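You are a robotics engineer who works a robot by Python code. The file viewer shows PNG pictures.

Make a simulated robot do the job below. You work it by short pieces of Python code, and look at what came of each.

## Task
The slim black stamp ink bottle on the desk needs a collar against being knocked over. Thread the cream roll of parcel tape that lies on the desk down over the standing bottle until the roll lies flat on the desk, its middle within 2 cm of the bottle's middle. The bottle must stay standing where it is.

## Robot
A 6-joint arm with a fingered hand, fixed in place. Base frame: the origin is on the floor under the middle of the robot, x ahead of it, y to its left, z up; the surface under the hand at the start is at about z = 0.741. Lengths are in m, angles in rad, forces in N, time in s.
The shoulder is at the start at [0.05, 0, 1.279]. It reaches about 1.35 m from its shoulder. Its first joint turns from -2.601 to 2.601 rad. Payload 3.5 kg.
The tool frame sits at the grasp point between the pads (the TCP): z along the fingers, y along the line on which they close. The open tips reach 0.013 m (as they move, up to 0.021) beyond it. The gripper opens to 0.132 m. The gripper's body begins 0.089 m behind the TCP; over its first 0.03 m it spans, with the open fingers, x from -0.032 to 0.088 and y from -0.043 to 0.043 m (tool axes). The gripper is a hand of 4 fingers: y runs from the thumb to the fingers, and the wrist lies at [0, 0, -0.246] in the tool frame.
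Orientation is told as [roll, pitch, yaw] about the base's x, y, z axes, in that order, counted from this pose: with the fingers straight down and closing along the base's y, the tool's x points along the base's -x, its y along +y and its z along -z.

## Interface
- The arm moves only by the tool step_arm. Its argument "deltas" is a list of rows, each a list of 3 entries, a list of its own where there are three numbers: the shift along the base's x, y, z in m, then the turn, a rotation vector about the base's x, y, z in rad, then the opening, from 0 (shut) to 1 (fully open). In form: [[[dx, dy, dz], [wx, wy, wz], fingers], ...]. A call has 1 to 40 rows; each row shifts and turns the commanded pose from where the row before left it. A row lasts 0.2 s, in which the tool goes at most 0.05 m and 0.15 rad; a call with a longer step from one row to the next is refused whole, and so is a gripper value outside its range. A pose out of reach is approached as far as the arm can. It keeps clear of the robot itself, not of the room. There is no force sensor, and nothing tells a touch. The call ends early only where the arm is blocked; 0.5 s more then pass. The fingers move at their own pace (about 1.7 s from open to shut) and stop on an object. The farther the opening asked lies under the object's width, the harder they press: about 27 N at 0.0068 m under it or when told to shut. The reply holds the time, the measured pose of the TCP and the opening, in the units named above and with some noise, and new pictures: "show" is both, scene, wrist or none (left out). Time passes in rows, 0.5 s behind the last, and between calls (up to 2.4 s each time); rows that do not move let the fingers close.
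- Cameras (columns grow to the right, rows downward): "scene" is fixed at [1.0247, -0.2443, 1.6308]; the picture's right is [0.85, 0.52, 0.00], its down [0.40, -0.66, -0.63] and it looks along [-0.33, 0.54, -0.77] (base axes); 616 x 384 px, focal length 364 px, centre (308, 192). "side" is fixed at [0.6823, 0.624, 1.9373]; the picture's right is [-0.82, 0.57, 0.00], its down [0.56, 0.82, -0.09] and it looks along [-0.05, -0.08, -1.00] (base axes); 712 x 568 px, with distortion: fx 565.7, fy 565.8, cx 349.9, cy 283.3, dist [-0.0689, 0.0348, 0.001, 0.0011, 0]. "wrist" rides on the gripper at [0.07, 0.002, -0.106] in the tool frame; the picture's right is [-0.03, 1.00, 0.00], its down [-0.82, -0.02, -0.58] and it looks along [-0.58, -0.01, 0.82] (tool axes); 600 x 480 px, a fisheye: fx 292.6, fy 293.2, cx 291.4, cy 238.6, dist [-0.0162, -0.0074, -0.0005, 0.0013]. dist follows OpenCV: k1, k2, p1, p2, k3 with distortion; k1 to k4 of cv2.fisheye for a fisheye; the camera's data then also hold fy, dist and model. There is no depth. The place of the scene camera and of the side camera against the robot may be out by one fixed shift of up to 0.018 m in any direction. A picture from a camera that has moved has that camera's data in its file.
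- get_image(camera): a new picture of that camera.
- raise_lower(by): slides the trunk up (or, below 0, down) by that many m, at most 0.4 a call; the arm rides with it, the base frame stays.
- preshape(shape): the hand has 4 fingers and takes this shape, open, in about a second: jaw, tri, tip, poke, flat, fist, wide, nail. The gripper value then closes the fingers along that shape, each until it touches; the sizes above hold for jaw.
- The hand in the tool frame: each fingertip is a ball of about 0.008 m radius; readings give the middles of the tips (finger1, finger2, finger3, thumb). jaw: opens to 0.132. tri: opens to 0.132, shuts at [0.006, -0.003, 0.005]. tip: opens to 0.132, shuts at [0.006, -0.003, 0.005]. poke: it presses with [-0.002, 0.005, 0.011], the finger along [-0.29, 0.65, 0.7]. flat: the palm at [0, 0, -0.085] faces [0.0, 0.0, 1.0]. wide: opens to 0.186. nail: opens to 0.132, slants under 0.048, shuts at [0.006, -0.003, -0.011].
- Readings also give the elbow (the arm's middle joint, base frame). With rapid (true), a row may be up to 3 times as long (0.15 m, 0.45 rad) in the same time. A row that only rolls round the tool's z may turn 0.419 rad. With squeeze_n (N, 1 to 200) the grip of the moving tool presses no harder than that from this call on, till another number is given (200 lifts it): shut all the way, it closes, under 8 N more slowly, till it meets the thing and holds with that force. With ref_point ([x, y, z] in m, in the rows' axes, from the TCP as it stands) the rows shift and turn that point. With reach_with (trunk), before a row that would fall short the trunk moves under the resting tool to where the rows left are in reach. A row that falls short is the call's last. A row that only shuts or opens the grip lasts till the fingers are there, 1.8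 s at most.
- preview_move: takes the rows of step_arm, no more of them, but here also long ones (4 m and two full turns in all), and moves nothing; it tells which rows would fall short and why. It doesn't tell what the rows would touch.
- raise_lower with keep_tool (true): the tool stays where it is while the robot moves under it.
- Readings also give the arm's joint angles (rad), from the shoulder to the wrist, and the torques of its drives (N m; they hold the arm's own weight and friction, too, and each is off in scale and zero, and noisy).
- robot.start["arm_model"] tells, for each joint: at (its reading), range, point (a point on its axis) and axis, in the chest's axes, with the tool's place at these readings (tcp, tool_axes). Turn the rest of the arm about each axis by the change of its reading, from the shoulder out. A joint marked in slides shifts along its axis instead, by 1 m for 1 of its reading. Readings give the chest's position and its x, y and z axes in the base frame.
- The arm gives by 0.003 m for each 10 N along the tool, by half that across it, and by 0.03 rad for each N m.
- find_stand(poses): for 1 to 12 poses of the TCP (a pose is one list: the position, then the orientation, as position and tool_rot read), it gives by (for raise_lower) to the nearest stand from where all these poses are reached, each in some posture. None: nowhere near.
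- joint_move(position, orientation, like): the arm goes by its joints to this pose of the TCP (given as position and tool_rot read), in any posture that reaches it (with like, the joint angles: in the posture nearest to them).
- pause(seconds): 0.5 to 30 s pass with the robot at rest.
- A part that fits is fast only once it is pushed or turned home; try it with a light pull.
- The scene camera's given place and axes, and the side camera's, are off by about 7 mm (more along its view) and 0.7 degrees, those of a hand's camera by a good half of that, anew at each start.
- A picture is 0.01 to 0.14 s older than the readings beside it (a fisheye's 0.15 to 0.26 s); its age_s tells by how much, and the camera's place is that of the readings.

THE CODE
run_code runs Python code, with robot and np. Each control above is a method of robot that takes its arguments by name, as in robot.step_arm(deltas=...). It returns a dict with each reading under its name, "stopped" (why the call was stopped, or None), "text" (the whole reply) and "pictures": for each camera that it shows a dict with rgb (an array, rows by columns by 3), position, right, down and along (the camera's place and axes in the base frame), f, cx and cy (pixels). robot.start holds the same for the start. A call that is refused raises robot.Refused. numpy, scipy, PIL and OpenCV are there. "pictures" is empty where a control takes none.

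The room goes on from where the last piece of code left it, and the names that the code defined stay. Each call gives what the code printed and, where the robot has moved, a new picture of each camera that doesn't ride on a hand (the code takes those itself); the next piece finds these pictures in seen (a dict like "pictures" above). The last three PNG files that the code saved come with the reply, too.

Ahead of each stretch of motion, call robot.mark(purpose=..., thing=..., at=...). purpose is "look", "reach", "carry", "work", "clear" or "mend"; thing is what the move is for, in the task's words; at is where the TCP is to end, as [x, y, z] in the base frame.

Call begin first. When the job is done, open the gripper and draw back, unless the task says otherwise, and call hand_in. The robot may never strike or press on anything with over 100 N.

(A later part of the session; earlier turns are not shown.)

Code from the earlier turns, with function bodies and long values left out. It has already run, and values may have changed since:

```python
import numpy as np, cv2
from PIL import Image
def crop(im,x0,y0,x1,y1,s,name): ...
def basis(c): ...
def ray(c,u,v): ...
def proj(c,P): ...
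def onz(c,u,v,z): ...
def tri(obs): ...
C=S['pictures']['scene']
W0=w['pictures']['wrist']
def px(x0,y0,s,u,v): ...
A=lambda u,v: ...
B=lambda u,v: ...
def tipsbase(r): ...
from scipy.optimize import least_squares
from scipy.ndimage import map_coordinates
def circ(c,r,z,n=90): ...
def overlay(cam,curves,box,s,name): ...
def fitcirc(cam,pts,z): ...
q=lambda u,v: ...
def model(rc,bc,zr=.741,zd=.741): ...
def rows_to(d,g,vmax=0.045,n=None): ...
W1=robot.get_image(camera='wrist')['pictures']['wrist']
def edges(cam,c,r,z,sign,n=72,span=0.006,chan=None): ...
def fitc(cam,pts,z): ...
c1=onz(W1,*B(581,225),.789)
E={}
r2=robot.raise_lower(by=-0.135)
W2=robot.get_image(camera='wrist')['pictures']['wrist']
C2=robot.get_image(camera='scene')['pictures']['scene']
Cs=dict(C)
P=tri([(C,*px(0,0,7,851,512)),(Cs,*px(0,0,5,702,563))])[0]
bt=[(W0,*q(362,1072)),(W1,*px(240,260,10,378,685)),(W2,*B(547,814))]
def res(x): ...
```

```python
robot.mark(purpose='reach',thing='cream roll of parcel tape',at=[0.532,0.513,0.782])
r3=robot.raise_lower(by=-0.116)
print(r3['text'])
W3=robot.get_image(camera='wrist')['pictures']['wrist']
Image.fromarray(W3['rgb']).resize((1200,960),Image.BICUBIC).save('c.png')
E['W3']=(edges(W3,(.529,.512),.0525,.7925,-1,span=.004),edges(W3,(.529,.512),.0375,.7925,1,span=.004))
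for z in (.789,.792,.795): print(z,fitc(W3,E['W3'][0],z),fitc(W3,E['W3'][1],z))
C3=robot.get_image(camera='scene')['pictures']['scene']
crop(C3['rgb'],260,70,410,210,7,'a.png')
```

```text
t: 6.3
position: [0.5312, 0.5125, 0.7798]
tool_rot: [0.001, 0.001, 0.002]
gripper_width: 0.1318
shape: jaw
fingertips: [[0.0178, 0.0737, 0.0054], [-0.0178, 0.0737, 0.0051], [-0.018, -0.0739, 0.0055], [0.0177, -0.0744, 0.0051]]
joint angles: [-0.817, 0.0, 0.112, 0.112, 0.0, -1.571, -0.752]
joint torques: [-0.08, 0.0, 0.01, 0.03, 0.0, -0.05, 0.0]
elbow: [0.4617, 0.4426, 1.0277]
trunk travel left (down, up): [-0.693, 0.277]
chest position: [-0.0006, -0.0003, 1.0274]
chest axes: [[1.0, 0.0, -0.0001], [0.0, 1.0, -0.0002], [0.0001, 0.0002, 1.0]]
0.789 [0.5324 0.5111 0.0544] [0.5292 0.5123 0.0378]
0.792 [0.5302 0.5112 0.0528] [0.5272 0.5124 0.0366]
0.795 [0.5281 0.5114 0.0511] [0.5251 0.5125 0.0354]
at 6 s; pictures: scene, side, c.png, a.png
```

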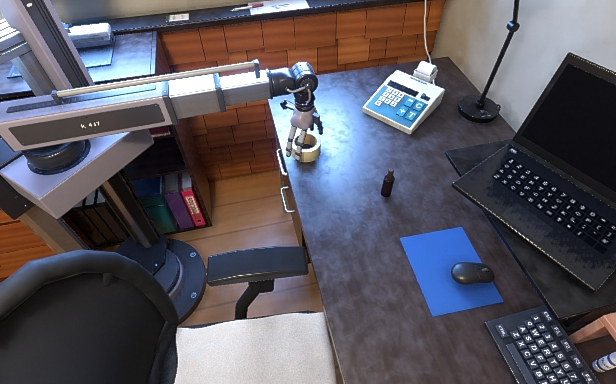

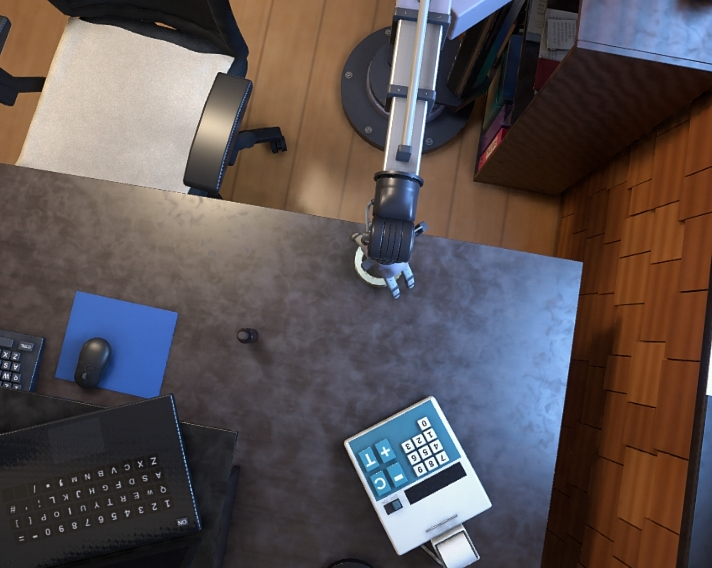

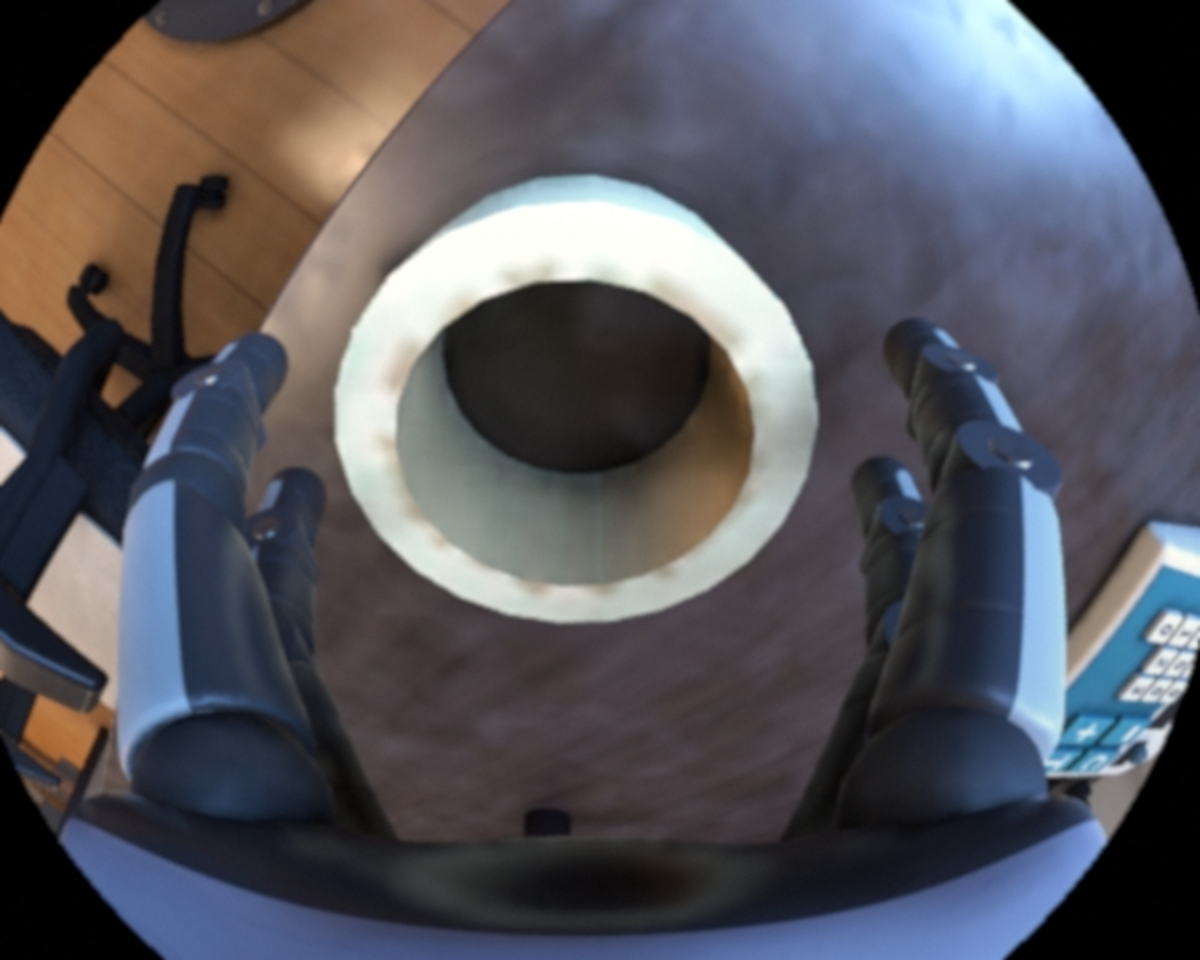

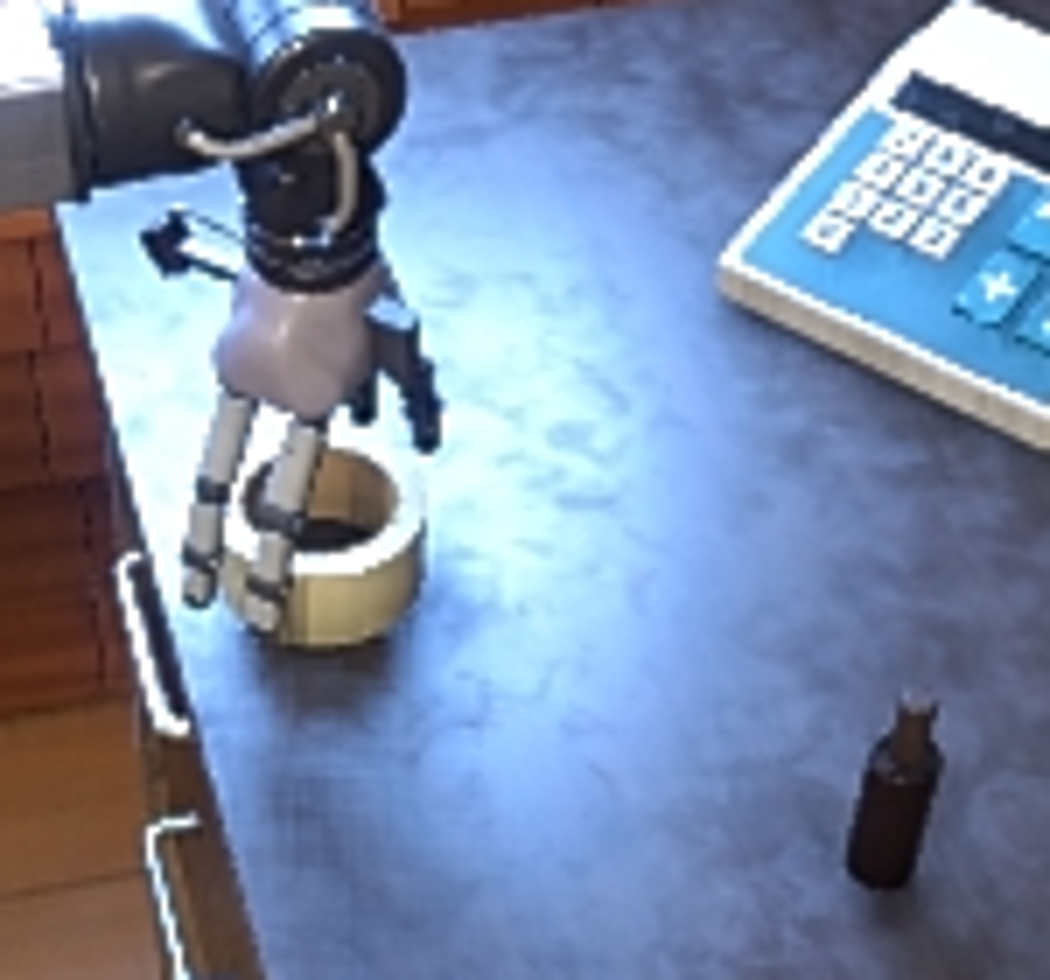

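```python
r4=robot.step_arm(deltas=[[[0,0,0],[0,0,0],0.0]],squeeze_n=15)
print(r4['text'])
W4=robot.get_image(camera='wrist')['pictures']['wrist']
Image.fromarray(W4['rgb']).resize((1200,960),Image.BICUBIC).save('c.png')
C4=robot.get_image(camera='scene')['pictures']['scene']
crop(C4['rgb'],260,70,410,210,7,'a.png')
```

```text
t: 9.1
position: [0.5322, 0.512, 0.7809]
tool_rot: [-0.001, 0.001, 0.002]
gripper_width: 0.0859
shape: jaw
fingertips: [[0.0179, 0.0478, 0.006], [-0.0172, 0.0493, 0.0053], [-0.0183, -0.0531, 0.0057], [0.019, -0.0499, 0.0063]]
joint angles: [-0.817, 0.0, 0.112, 0.112, -0.002, -1.571, -0.752]
joint torques: [-0.57, 0.01, -0.03, -0.03, 0.02, -0.09, 0.01]
elbow: [0.4629, 0.4401, 1.0268]
joints allow a turn about the tool's z of: [3.665, -2.269]
trunk travel left (down, up): [-0.693, 0.277]
chest position: [0.0001, -0.0017, 1.0276]
chest axes: [[1.0, 0.0, 0.0], [0.0, 1.0, 0.0], [0.0, 0.0, 1.0]]
at 9 s; pictures: scene, side, c.png, a.png
```

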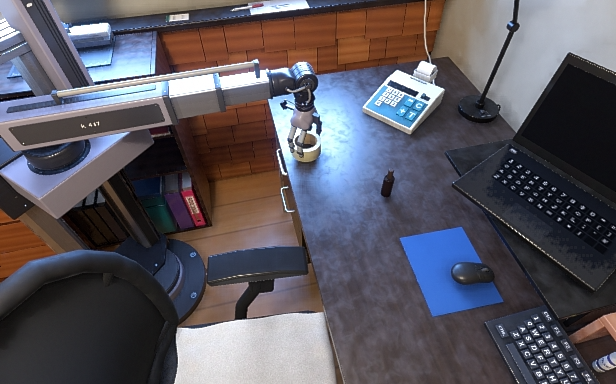

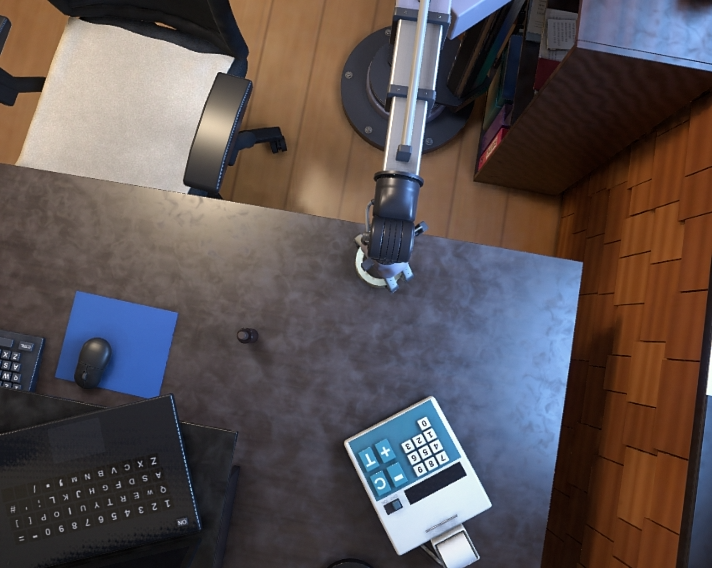

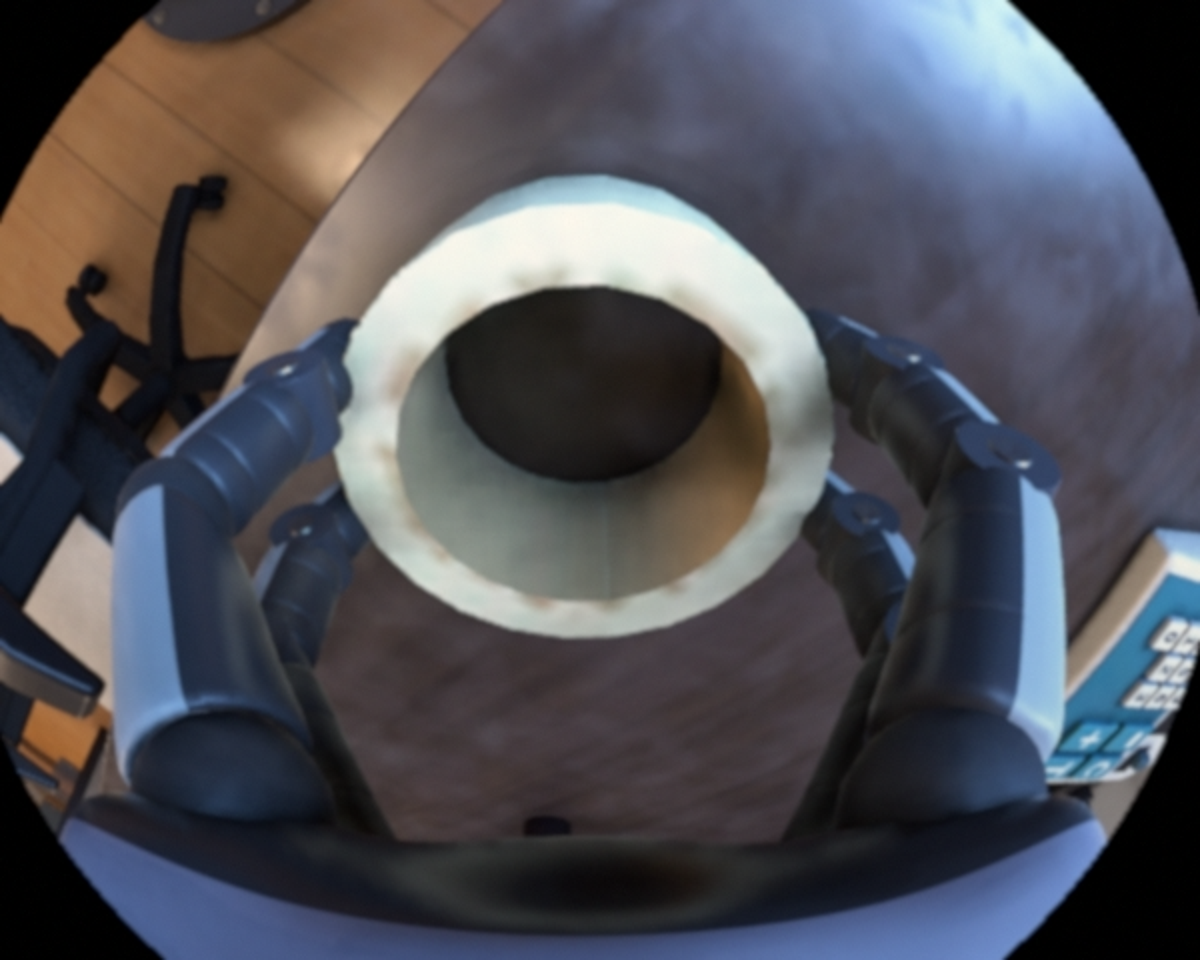

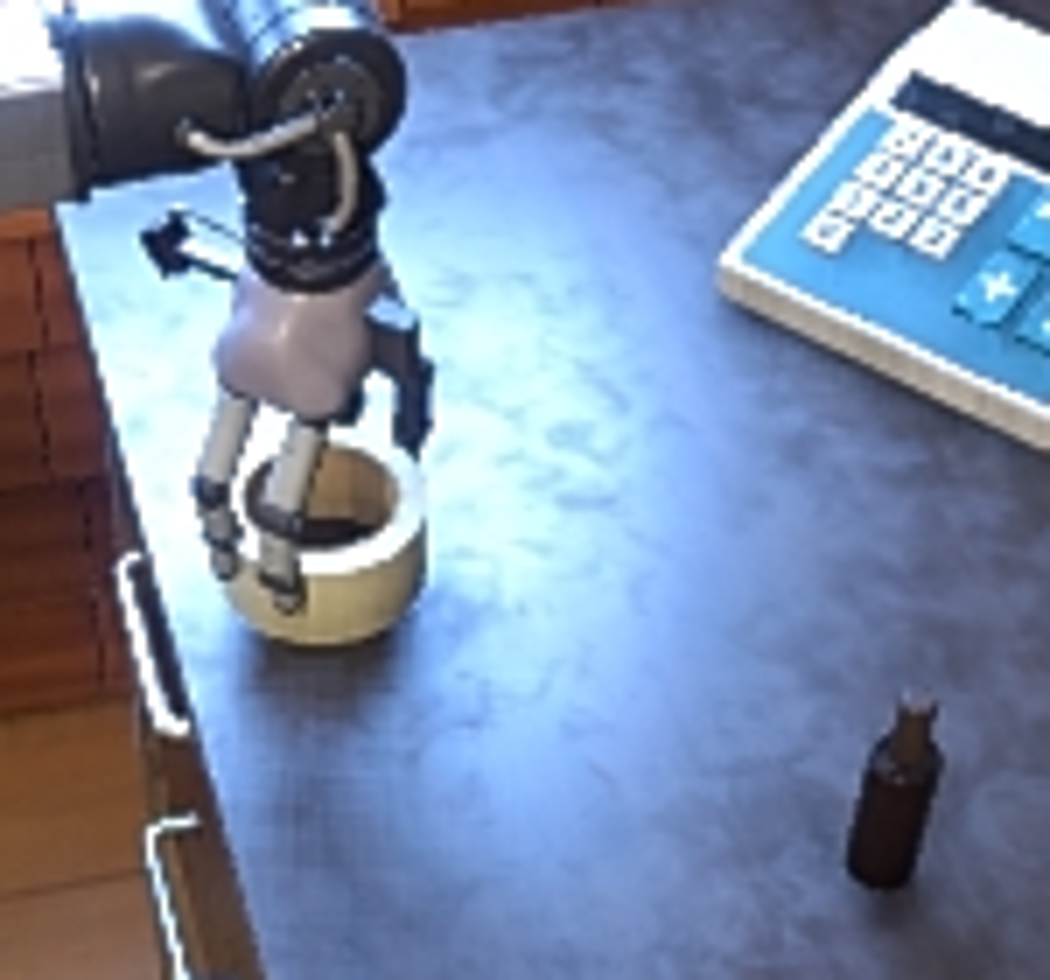

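```python
W4b=robot.get_image(camera='wrist')['pictures']['wrist']
print(W4b['position'],W4['position'],W3['position'])
def ringfit(cam,c,z,show=True):
    e=(edges(cam,c,.0525,z,-1,span=.005),edges(cam,c,.0375,z,1,span=.005))
    return e
# hand-picked inner top edge and outer edge in the 2x picture
inn=[B(*p) for p in ((398,440),(443,340),(510,299),(590,286),(690,315),(745,365),(770,440),(745,525),(680,580),(590,601),(500,584),(425,520))]
out=[B(*p) for p in ((335,440),(358,322),(410,264),(590,203),(805,315),(834,440),(800,535),(700,613),(590,638),(460,611),(370,535))]
bot=[B(*p) for p in ((447,360),(465,420),(520,467),(585,482),(650,467),(700,425),(721,360))]
for z in (.786,.789,.792,.795): print(z,fitcirc(W4,inn,z),fitcirc(W4,out,z))
for z in (.738,.741,.744,.747): print(z,fitcirc(W4,bot,z))
T=tipsbase(r4)
overlay(W4b,[(T,(255,0,0))]+[(circ(t,.008,t[2],20),(255,255,0)) for t in T],(100,60,500,360),3,'c.png')
```

```text
[0.4616 0.5174 0.8885] [0.4616 0.5174 0.8885] [0.463  0.5162 0.8863]
0.786 (array([0.5324, 0.5156, 0.0404]), np.float64(0.0006569604814479213)) (array([0.5322, 0.5154, 0.0557]), np.float64(0.00046378852162857337))
0.789 (array([0.5303, 0.5157, 0.0392]), np.float64(0.0006377323702640714)) (array([0.5301, 0.5155, 0.054 ]), np.float64(0.00045021422359859536))
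0.792 (array([0.5282, 0.5157, 0.038 ]), np.float64(0.0006185042590466927)) (array([0.5281, 0.5155, 0.0524]), np.float64(0.0004366399255497089))
0.795 (array([0.5261, 0.5158, 0.0368]), np.float64(0.0005992761477964098)) (array([0.526 , 0.5156, 0.0508]), np.float64(0.00042306562741289966))
0.738 (array([0.5305, 0.5154, 0.0391]), np.float64(0.0001826881711072606))
0.741 (array([0.5291, 0.5154, 0.0384]), np.float64(0.0001790465463463592))
0.744 (array([0.5278, 0.5155, 0.0376]), np.float64(0.0001754049215949155))
0.747 (array([0.5264, 0.5155, 0.0368]), np.float64(0.00017176329682448005))
at 9 s; pictures: c.png
```

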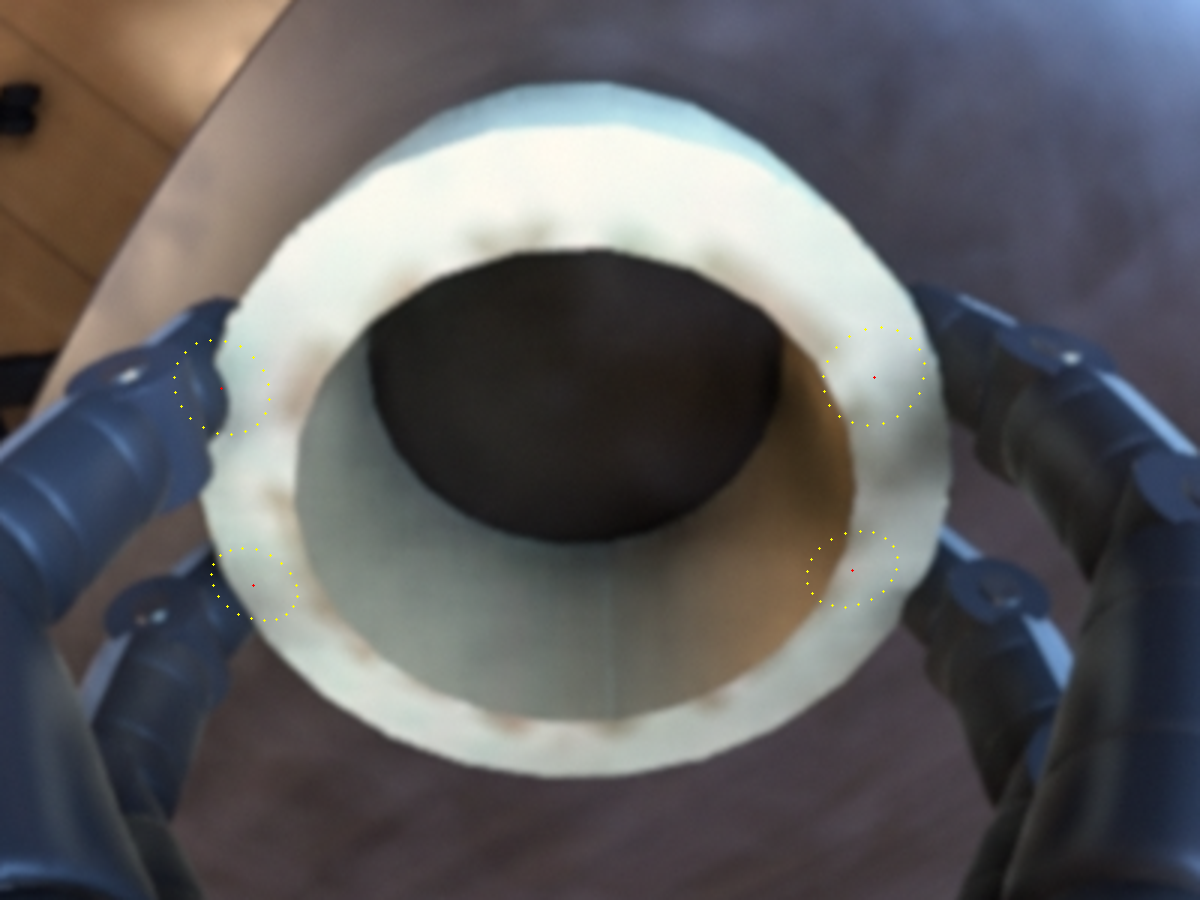

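```python
robot.mark(purpose='carry',thing='cream roll of parcel tape',at=[0.842,0.484,0.781])
r5=robot.raise_lower(by=0.145)
print(r5['text'])
W5=robot.get_image(camera='wrist')['pictures']['wrist']
Image.fromarray(W5['rgb']).resize((1200,960),Image.BICUBIC).save('c.png')
C5=robot.get_image(camera='scene')['pictures']['scene']
crop(C5['rgb'],260,70,410,210,7,'a.png')
```

```text
t: 11.3
position: [0.5323, 0.5136, 0.9265]
tool_rot: [0.001, 0.001, 0.002]
gripper_width: 0.0855
shape: jaw
fingertips: [[0.0179, 0.0478, 0.006], [-0.0172, 0.0493, 0.0053], [-0.0183, -0.0531, 0.0057], [0.019, -0.0499, 0.0063]]
joint angles: [-0.817, 0.0, 0.112, 0.112, 0.0, -1.571, -0.752]
joint torques: [0.46, 0.03, 0.1, 0.22, 0.03, -0.04, -0.02]
elbow: [0.4618, 0.4424, 1.1735]
trunk travel left (down, up): [-0.838, 0.132]
chest position: [0.0011, -0.0001, 1.1727]
chest axes: [[1.0, 0.0, -0.0001], [0.0, 1.0, -0.0001], [0.0001, 0.0001, 1.0]]
at 11 s; pictures: scene, side, c.png, a.png
```

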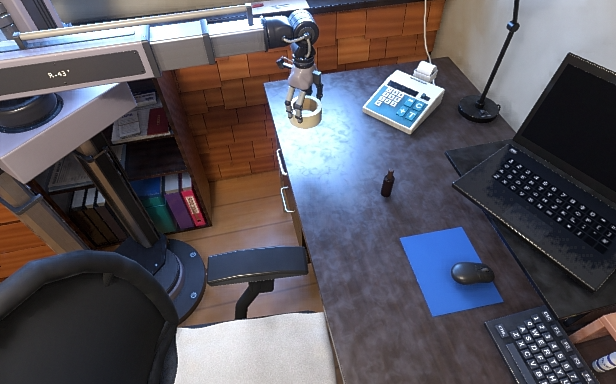

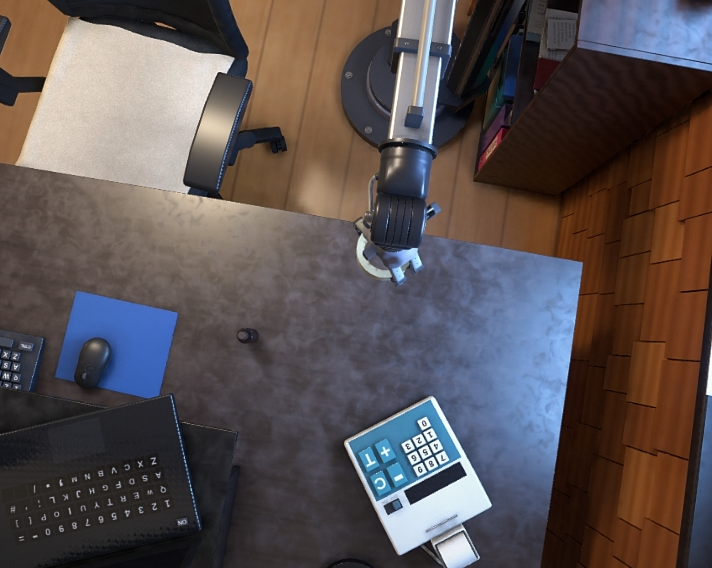

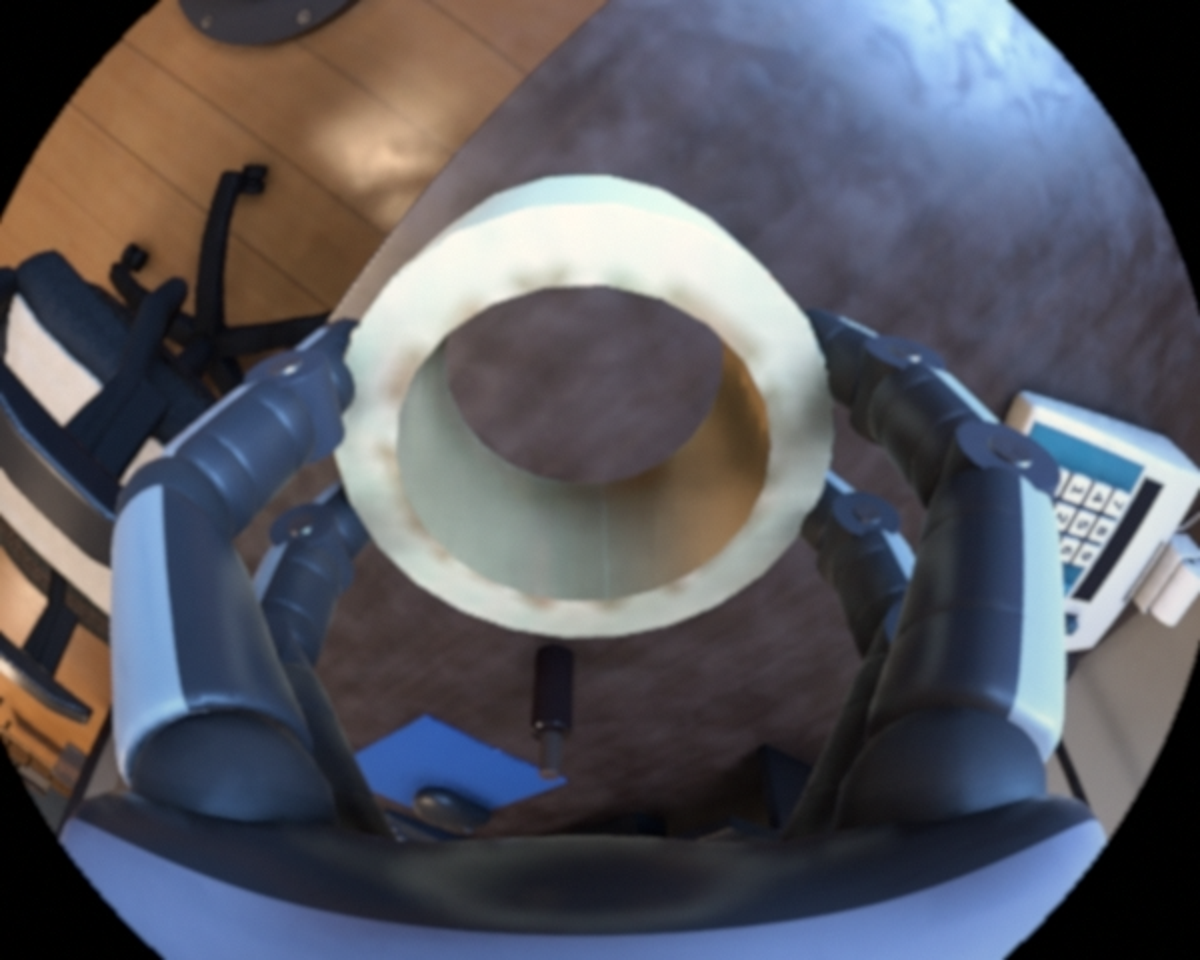

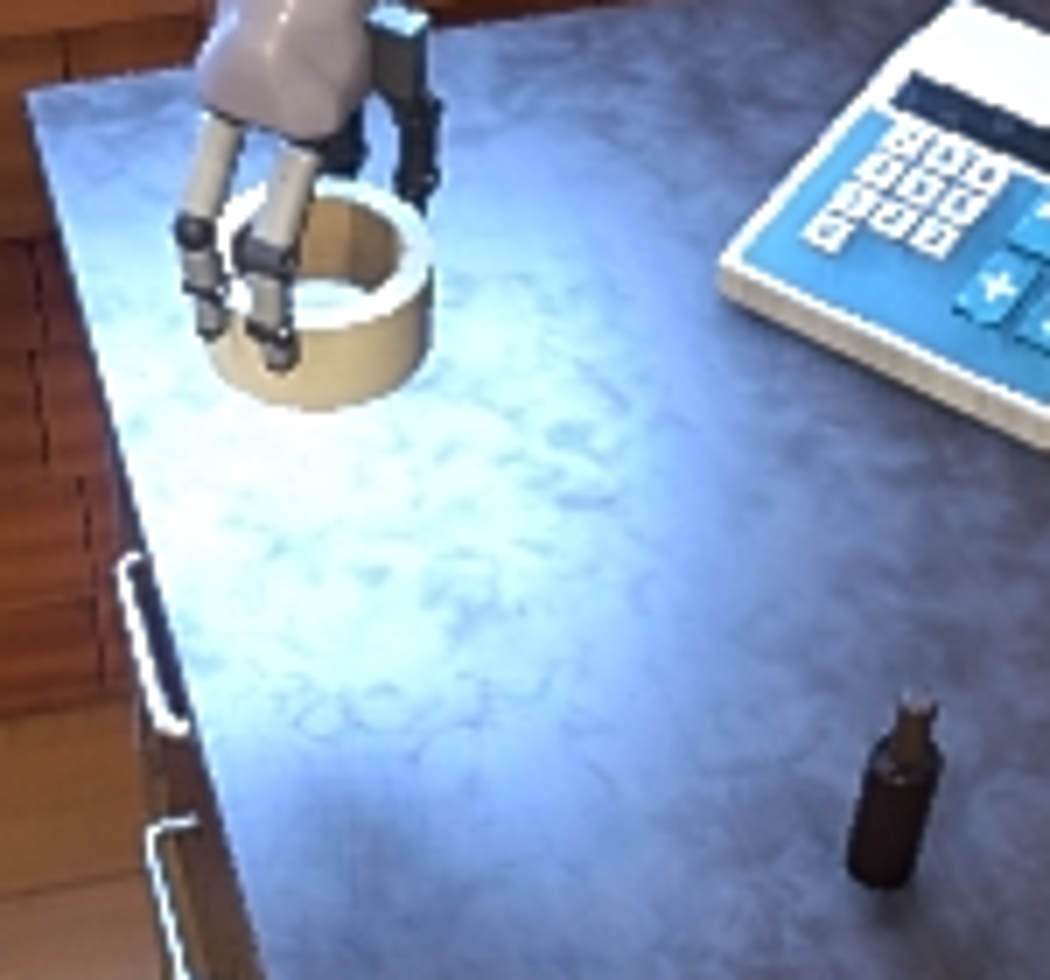

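```python
d=np.array([0.311,-0.031,0.0])
robot.mark(purpose='carry',thing='cream roll of parcel tape',at=[0.843,0.482,0.781])
r6=robot.step_arm(deltas=rows_to(d,0.0,vmax=0.04))
print(r6['text'])
W6=robot.get_image(camera='wrist')['pictures']['wrist']
Image.fromarray(W6['rgb']).resize((1200,960),Image.BICUBIC).save('c.png')
C6=robot.get_image(camera='scene')['pictures']['scene']
crop(C6['rgb'],340,80,460,210,8,'a.png')
D6=robot.get_image(camera='side')['pictures']['side']
crop(D6['rgb'],170,270,300,390,8,'b.png')
```

```text
t: 13.2
position: [0.6756, 0.498, 0.9263]
tool_rot: [0.001, 0.003, 0.002]
gripper_width: 0.0342
shape: jaw
fingertips: [[0.0182, 0.0154, 0.0014], [-0.0177, 0.0156, 0.002], [-0.0174, -0.0188, 0.0015], [0.0179, -0.0235, 0.003]]
joint angles: [-0.674, 0.0, 0.161, 0.161, 0.0, -1.571, -0.897]
joint torques: [-0.61, 0.01, -0.26, -0.2, -0.06, 0.07, 0.03]
elbow: [0.5989, 0.4358, 1.1732]
out of reach, approached as far as the arm can: row 7 (row 7: the arm can't take that pose from this posture; short by 0.029 m and 0.0 rad)
joints allow a turn about the tool's z of: [3.84, -2.094]
trunk travel left (down, up): [-0.838, 0.132]
chest position: [0.0011, -0.0002, 1.1732]
chest axes: [[1.0, -0.0001, -0.0001], [0.0001, 1.0, 0.0], [0.0001, 0.0, 1.0]]
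at 14 s; pictures: scene, side, c.png, a.png, b.png
```

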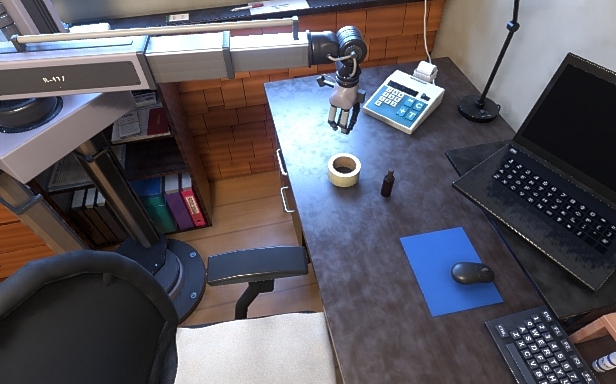

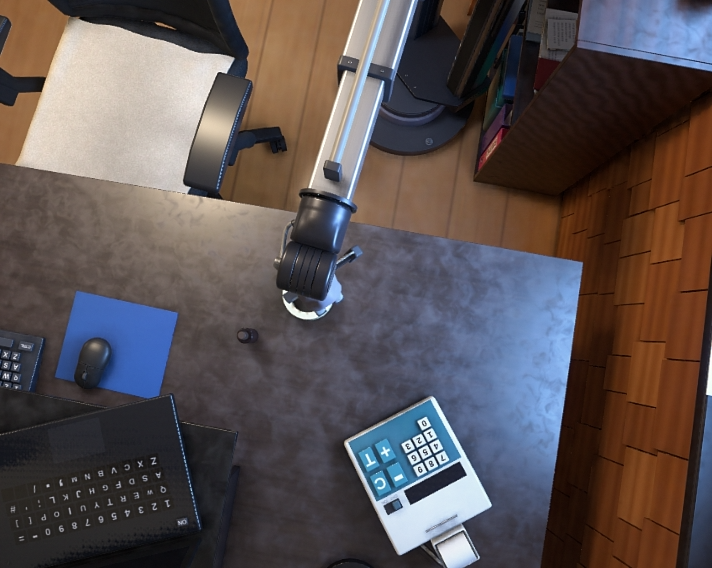

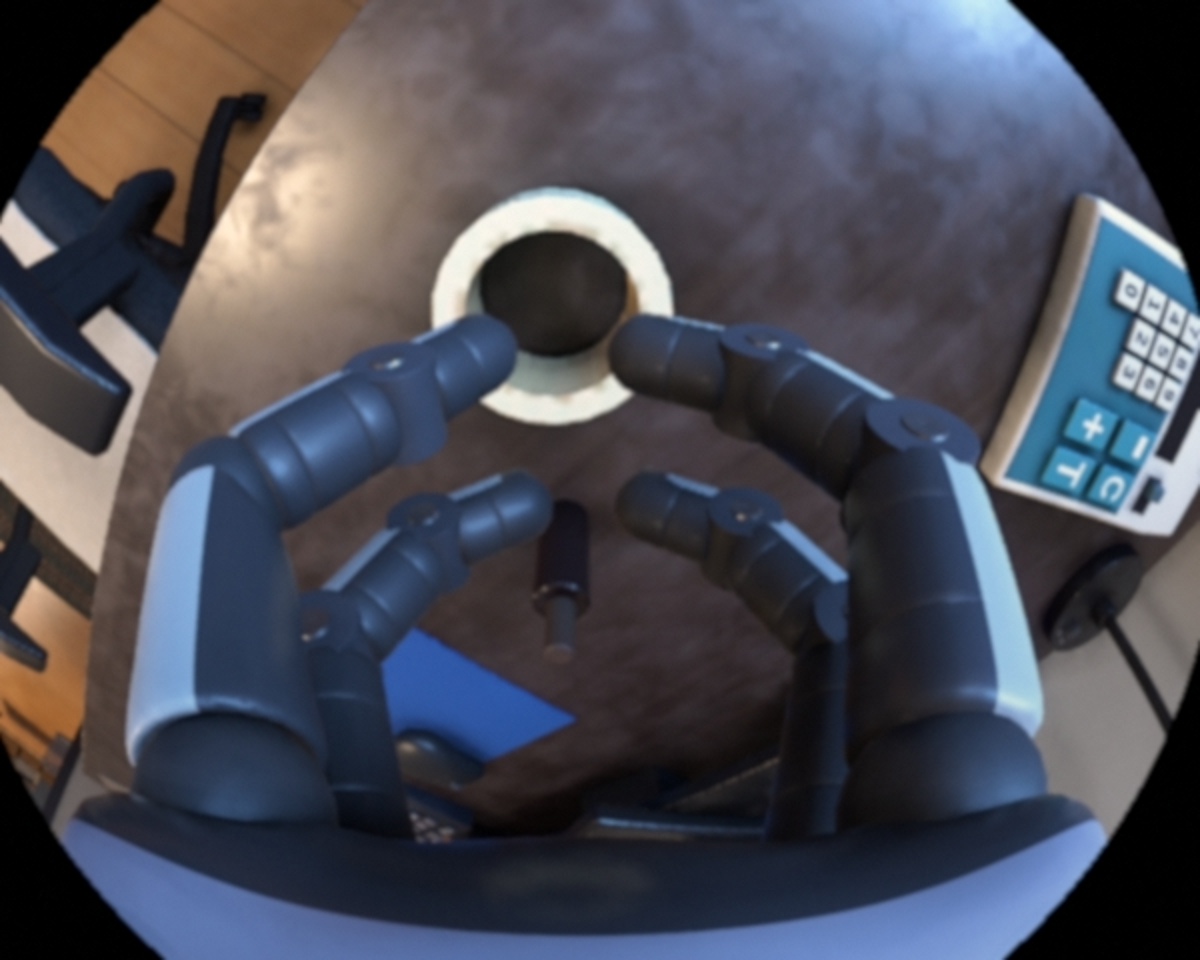

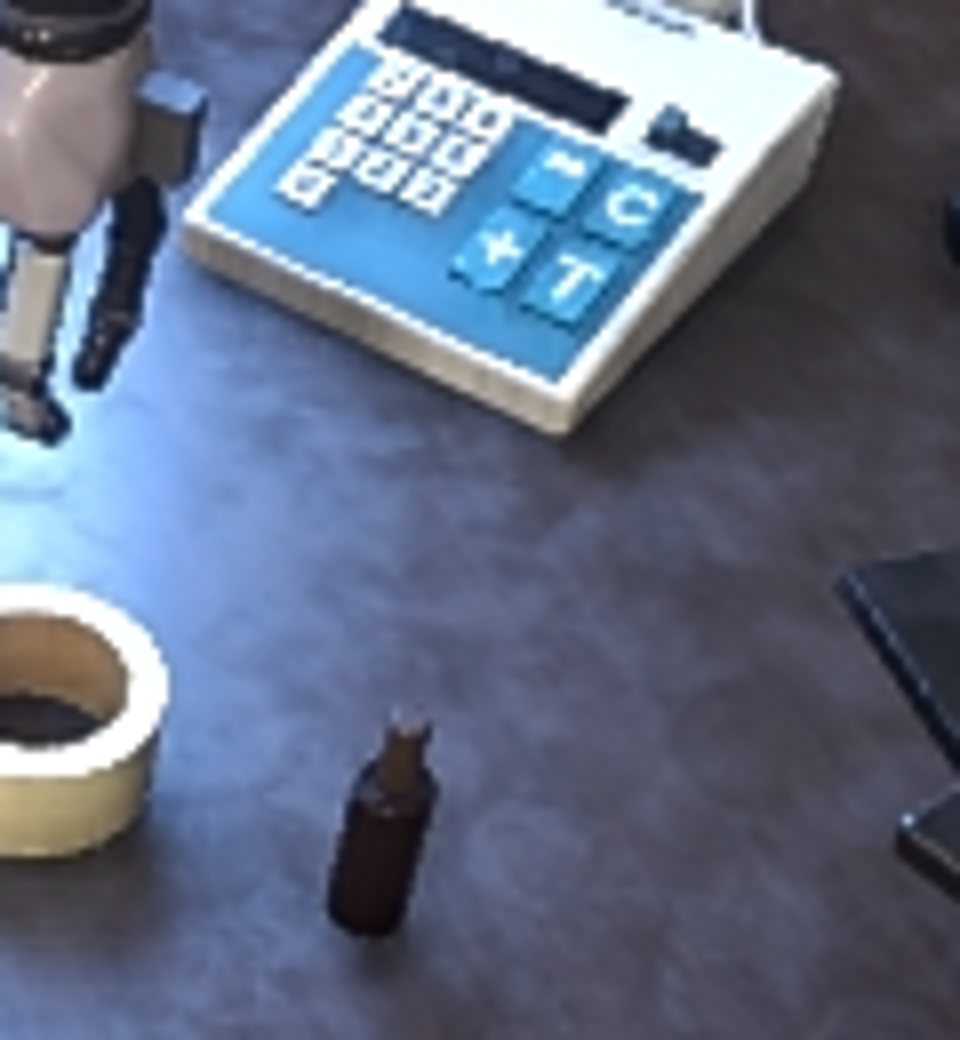

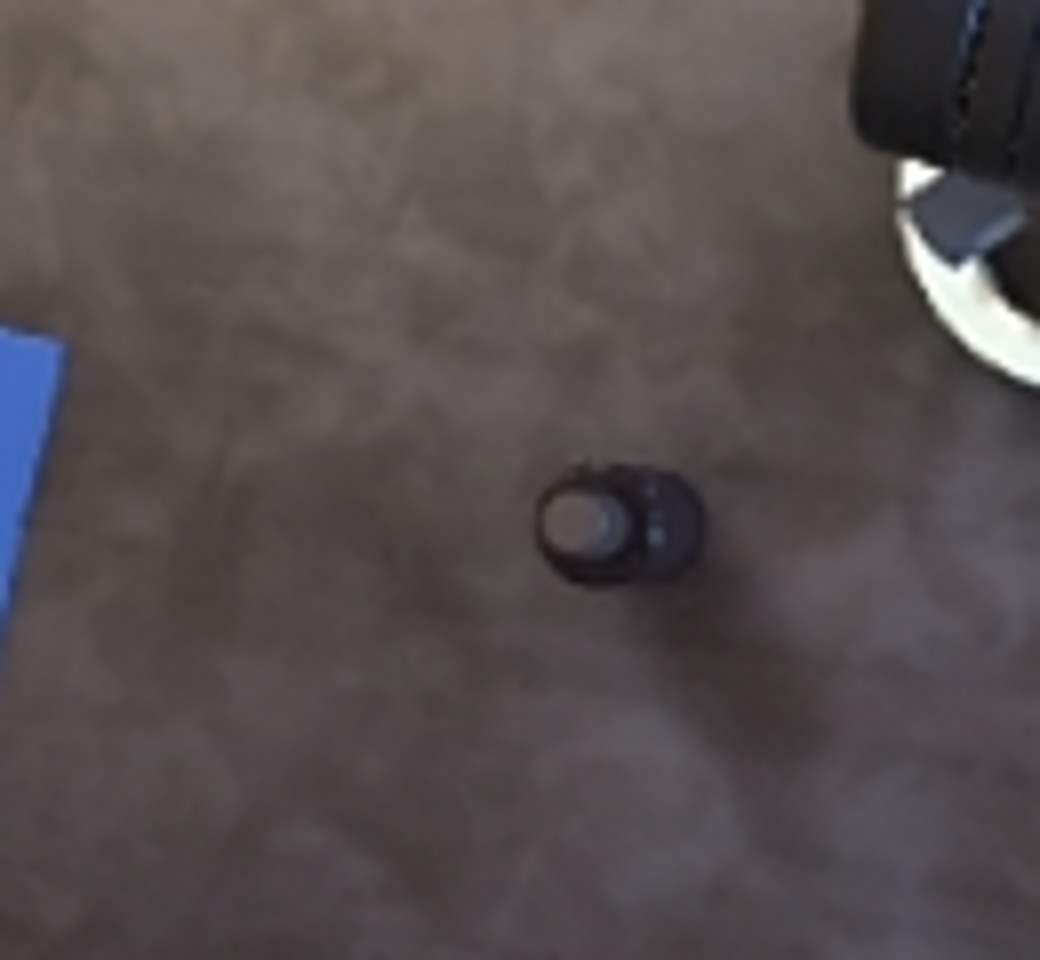

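```python
p6=np.array(r6['position'])
for d in ([0.01,-0.001,0],[0.03,-0.003,0],[0.06,-0.006,0],[0.167,-0.016,0],[-0.03,0,0],[0,-0.03,0],[0.024,0.018,0]):
    print(d,robot.preview_move(deltas=[[d,[0,0,0],0.0]])['text'].split('\n')[0])
for vm in (0.04,0.03,0.02,0.01):
    rows=rows_to([0.167,-0.016,0],0.0,vmax=vm)
    print(vm,len(rows),robot.preview_move(deltas=rows)['text'].split('\n')[0])
W6b=robot.get_image(camera='wrist')['pictures']['wrist']
Image.fromarray(W6b['rgb']).resize((1200,960),Image.BICUBIC).save('c.png')
C6b=robot.get_image(camera='scene')['pictures']['scene']
crop(C6b['rgb'],310,90,410,210,9,'a.png')
crop(W6b['rgb'],205,85,345,345,5,'b.png')
```

```text
[0.01, -0.001, 0] every row is in reach
[0.03, -0.003, 0] every row is in reach
[0.06, -0.006, 0] every row is in reach
[0.167, -0.016, 0] every row is in reach
[-0.03, 0, 0] every row is in reach
[0, -0.03, 0] every row is in reach
[0.024, 0.018, 0] every row is in reach
0.04 7 would fall short: row 5 (row 5: the arm can't take that pose from this posture; short by 0.033 m and 0.0 rad; no clear posture reaches the last pose from here; with reach_with the robot looks for a place from which the rows are in reach)
0.03 9 would fall short: row 5 (row 5: the arm can't take that pose from this posture; short by 0.028 m and 0.0 rad; no clear posture reaches the last pose from here; with reach_with the robot looks for a place from which the rows are in reach)
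0.02 14 would fall short: row 5 (row 5: the arm can't take that pose from this posture; short by 0.016 m and 0.0 rad; no clear posture reaches the last pose from here; with reach_with the robot looks for a place from which the rows are in reach)
0.01 27 would fall short: row 5 (row 5: the arm can't take that pose from this posture; short by 0.005 m and 0.0 rad; no clear posture reaches the last pose from here; with reach_with the robot looks for a place from which the rows are in reach)
at 14 s; pictures: scene, side, c.png, a.png, b.png
```

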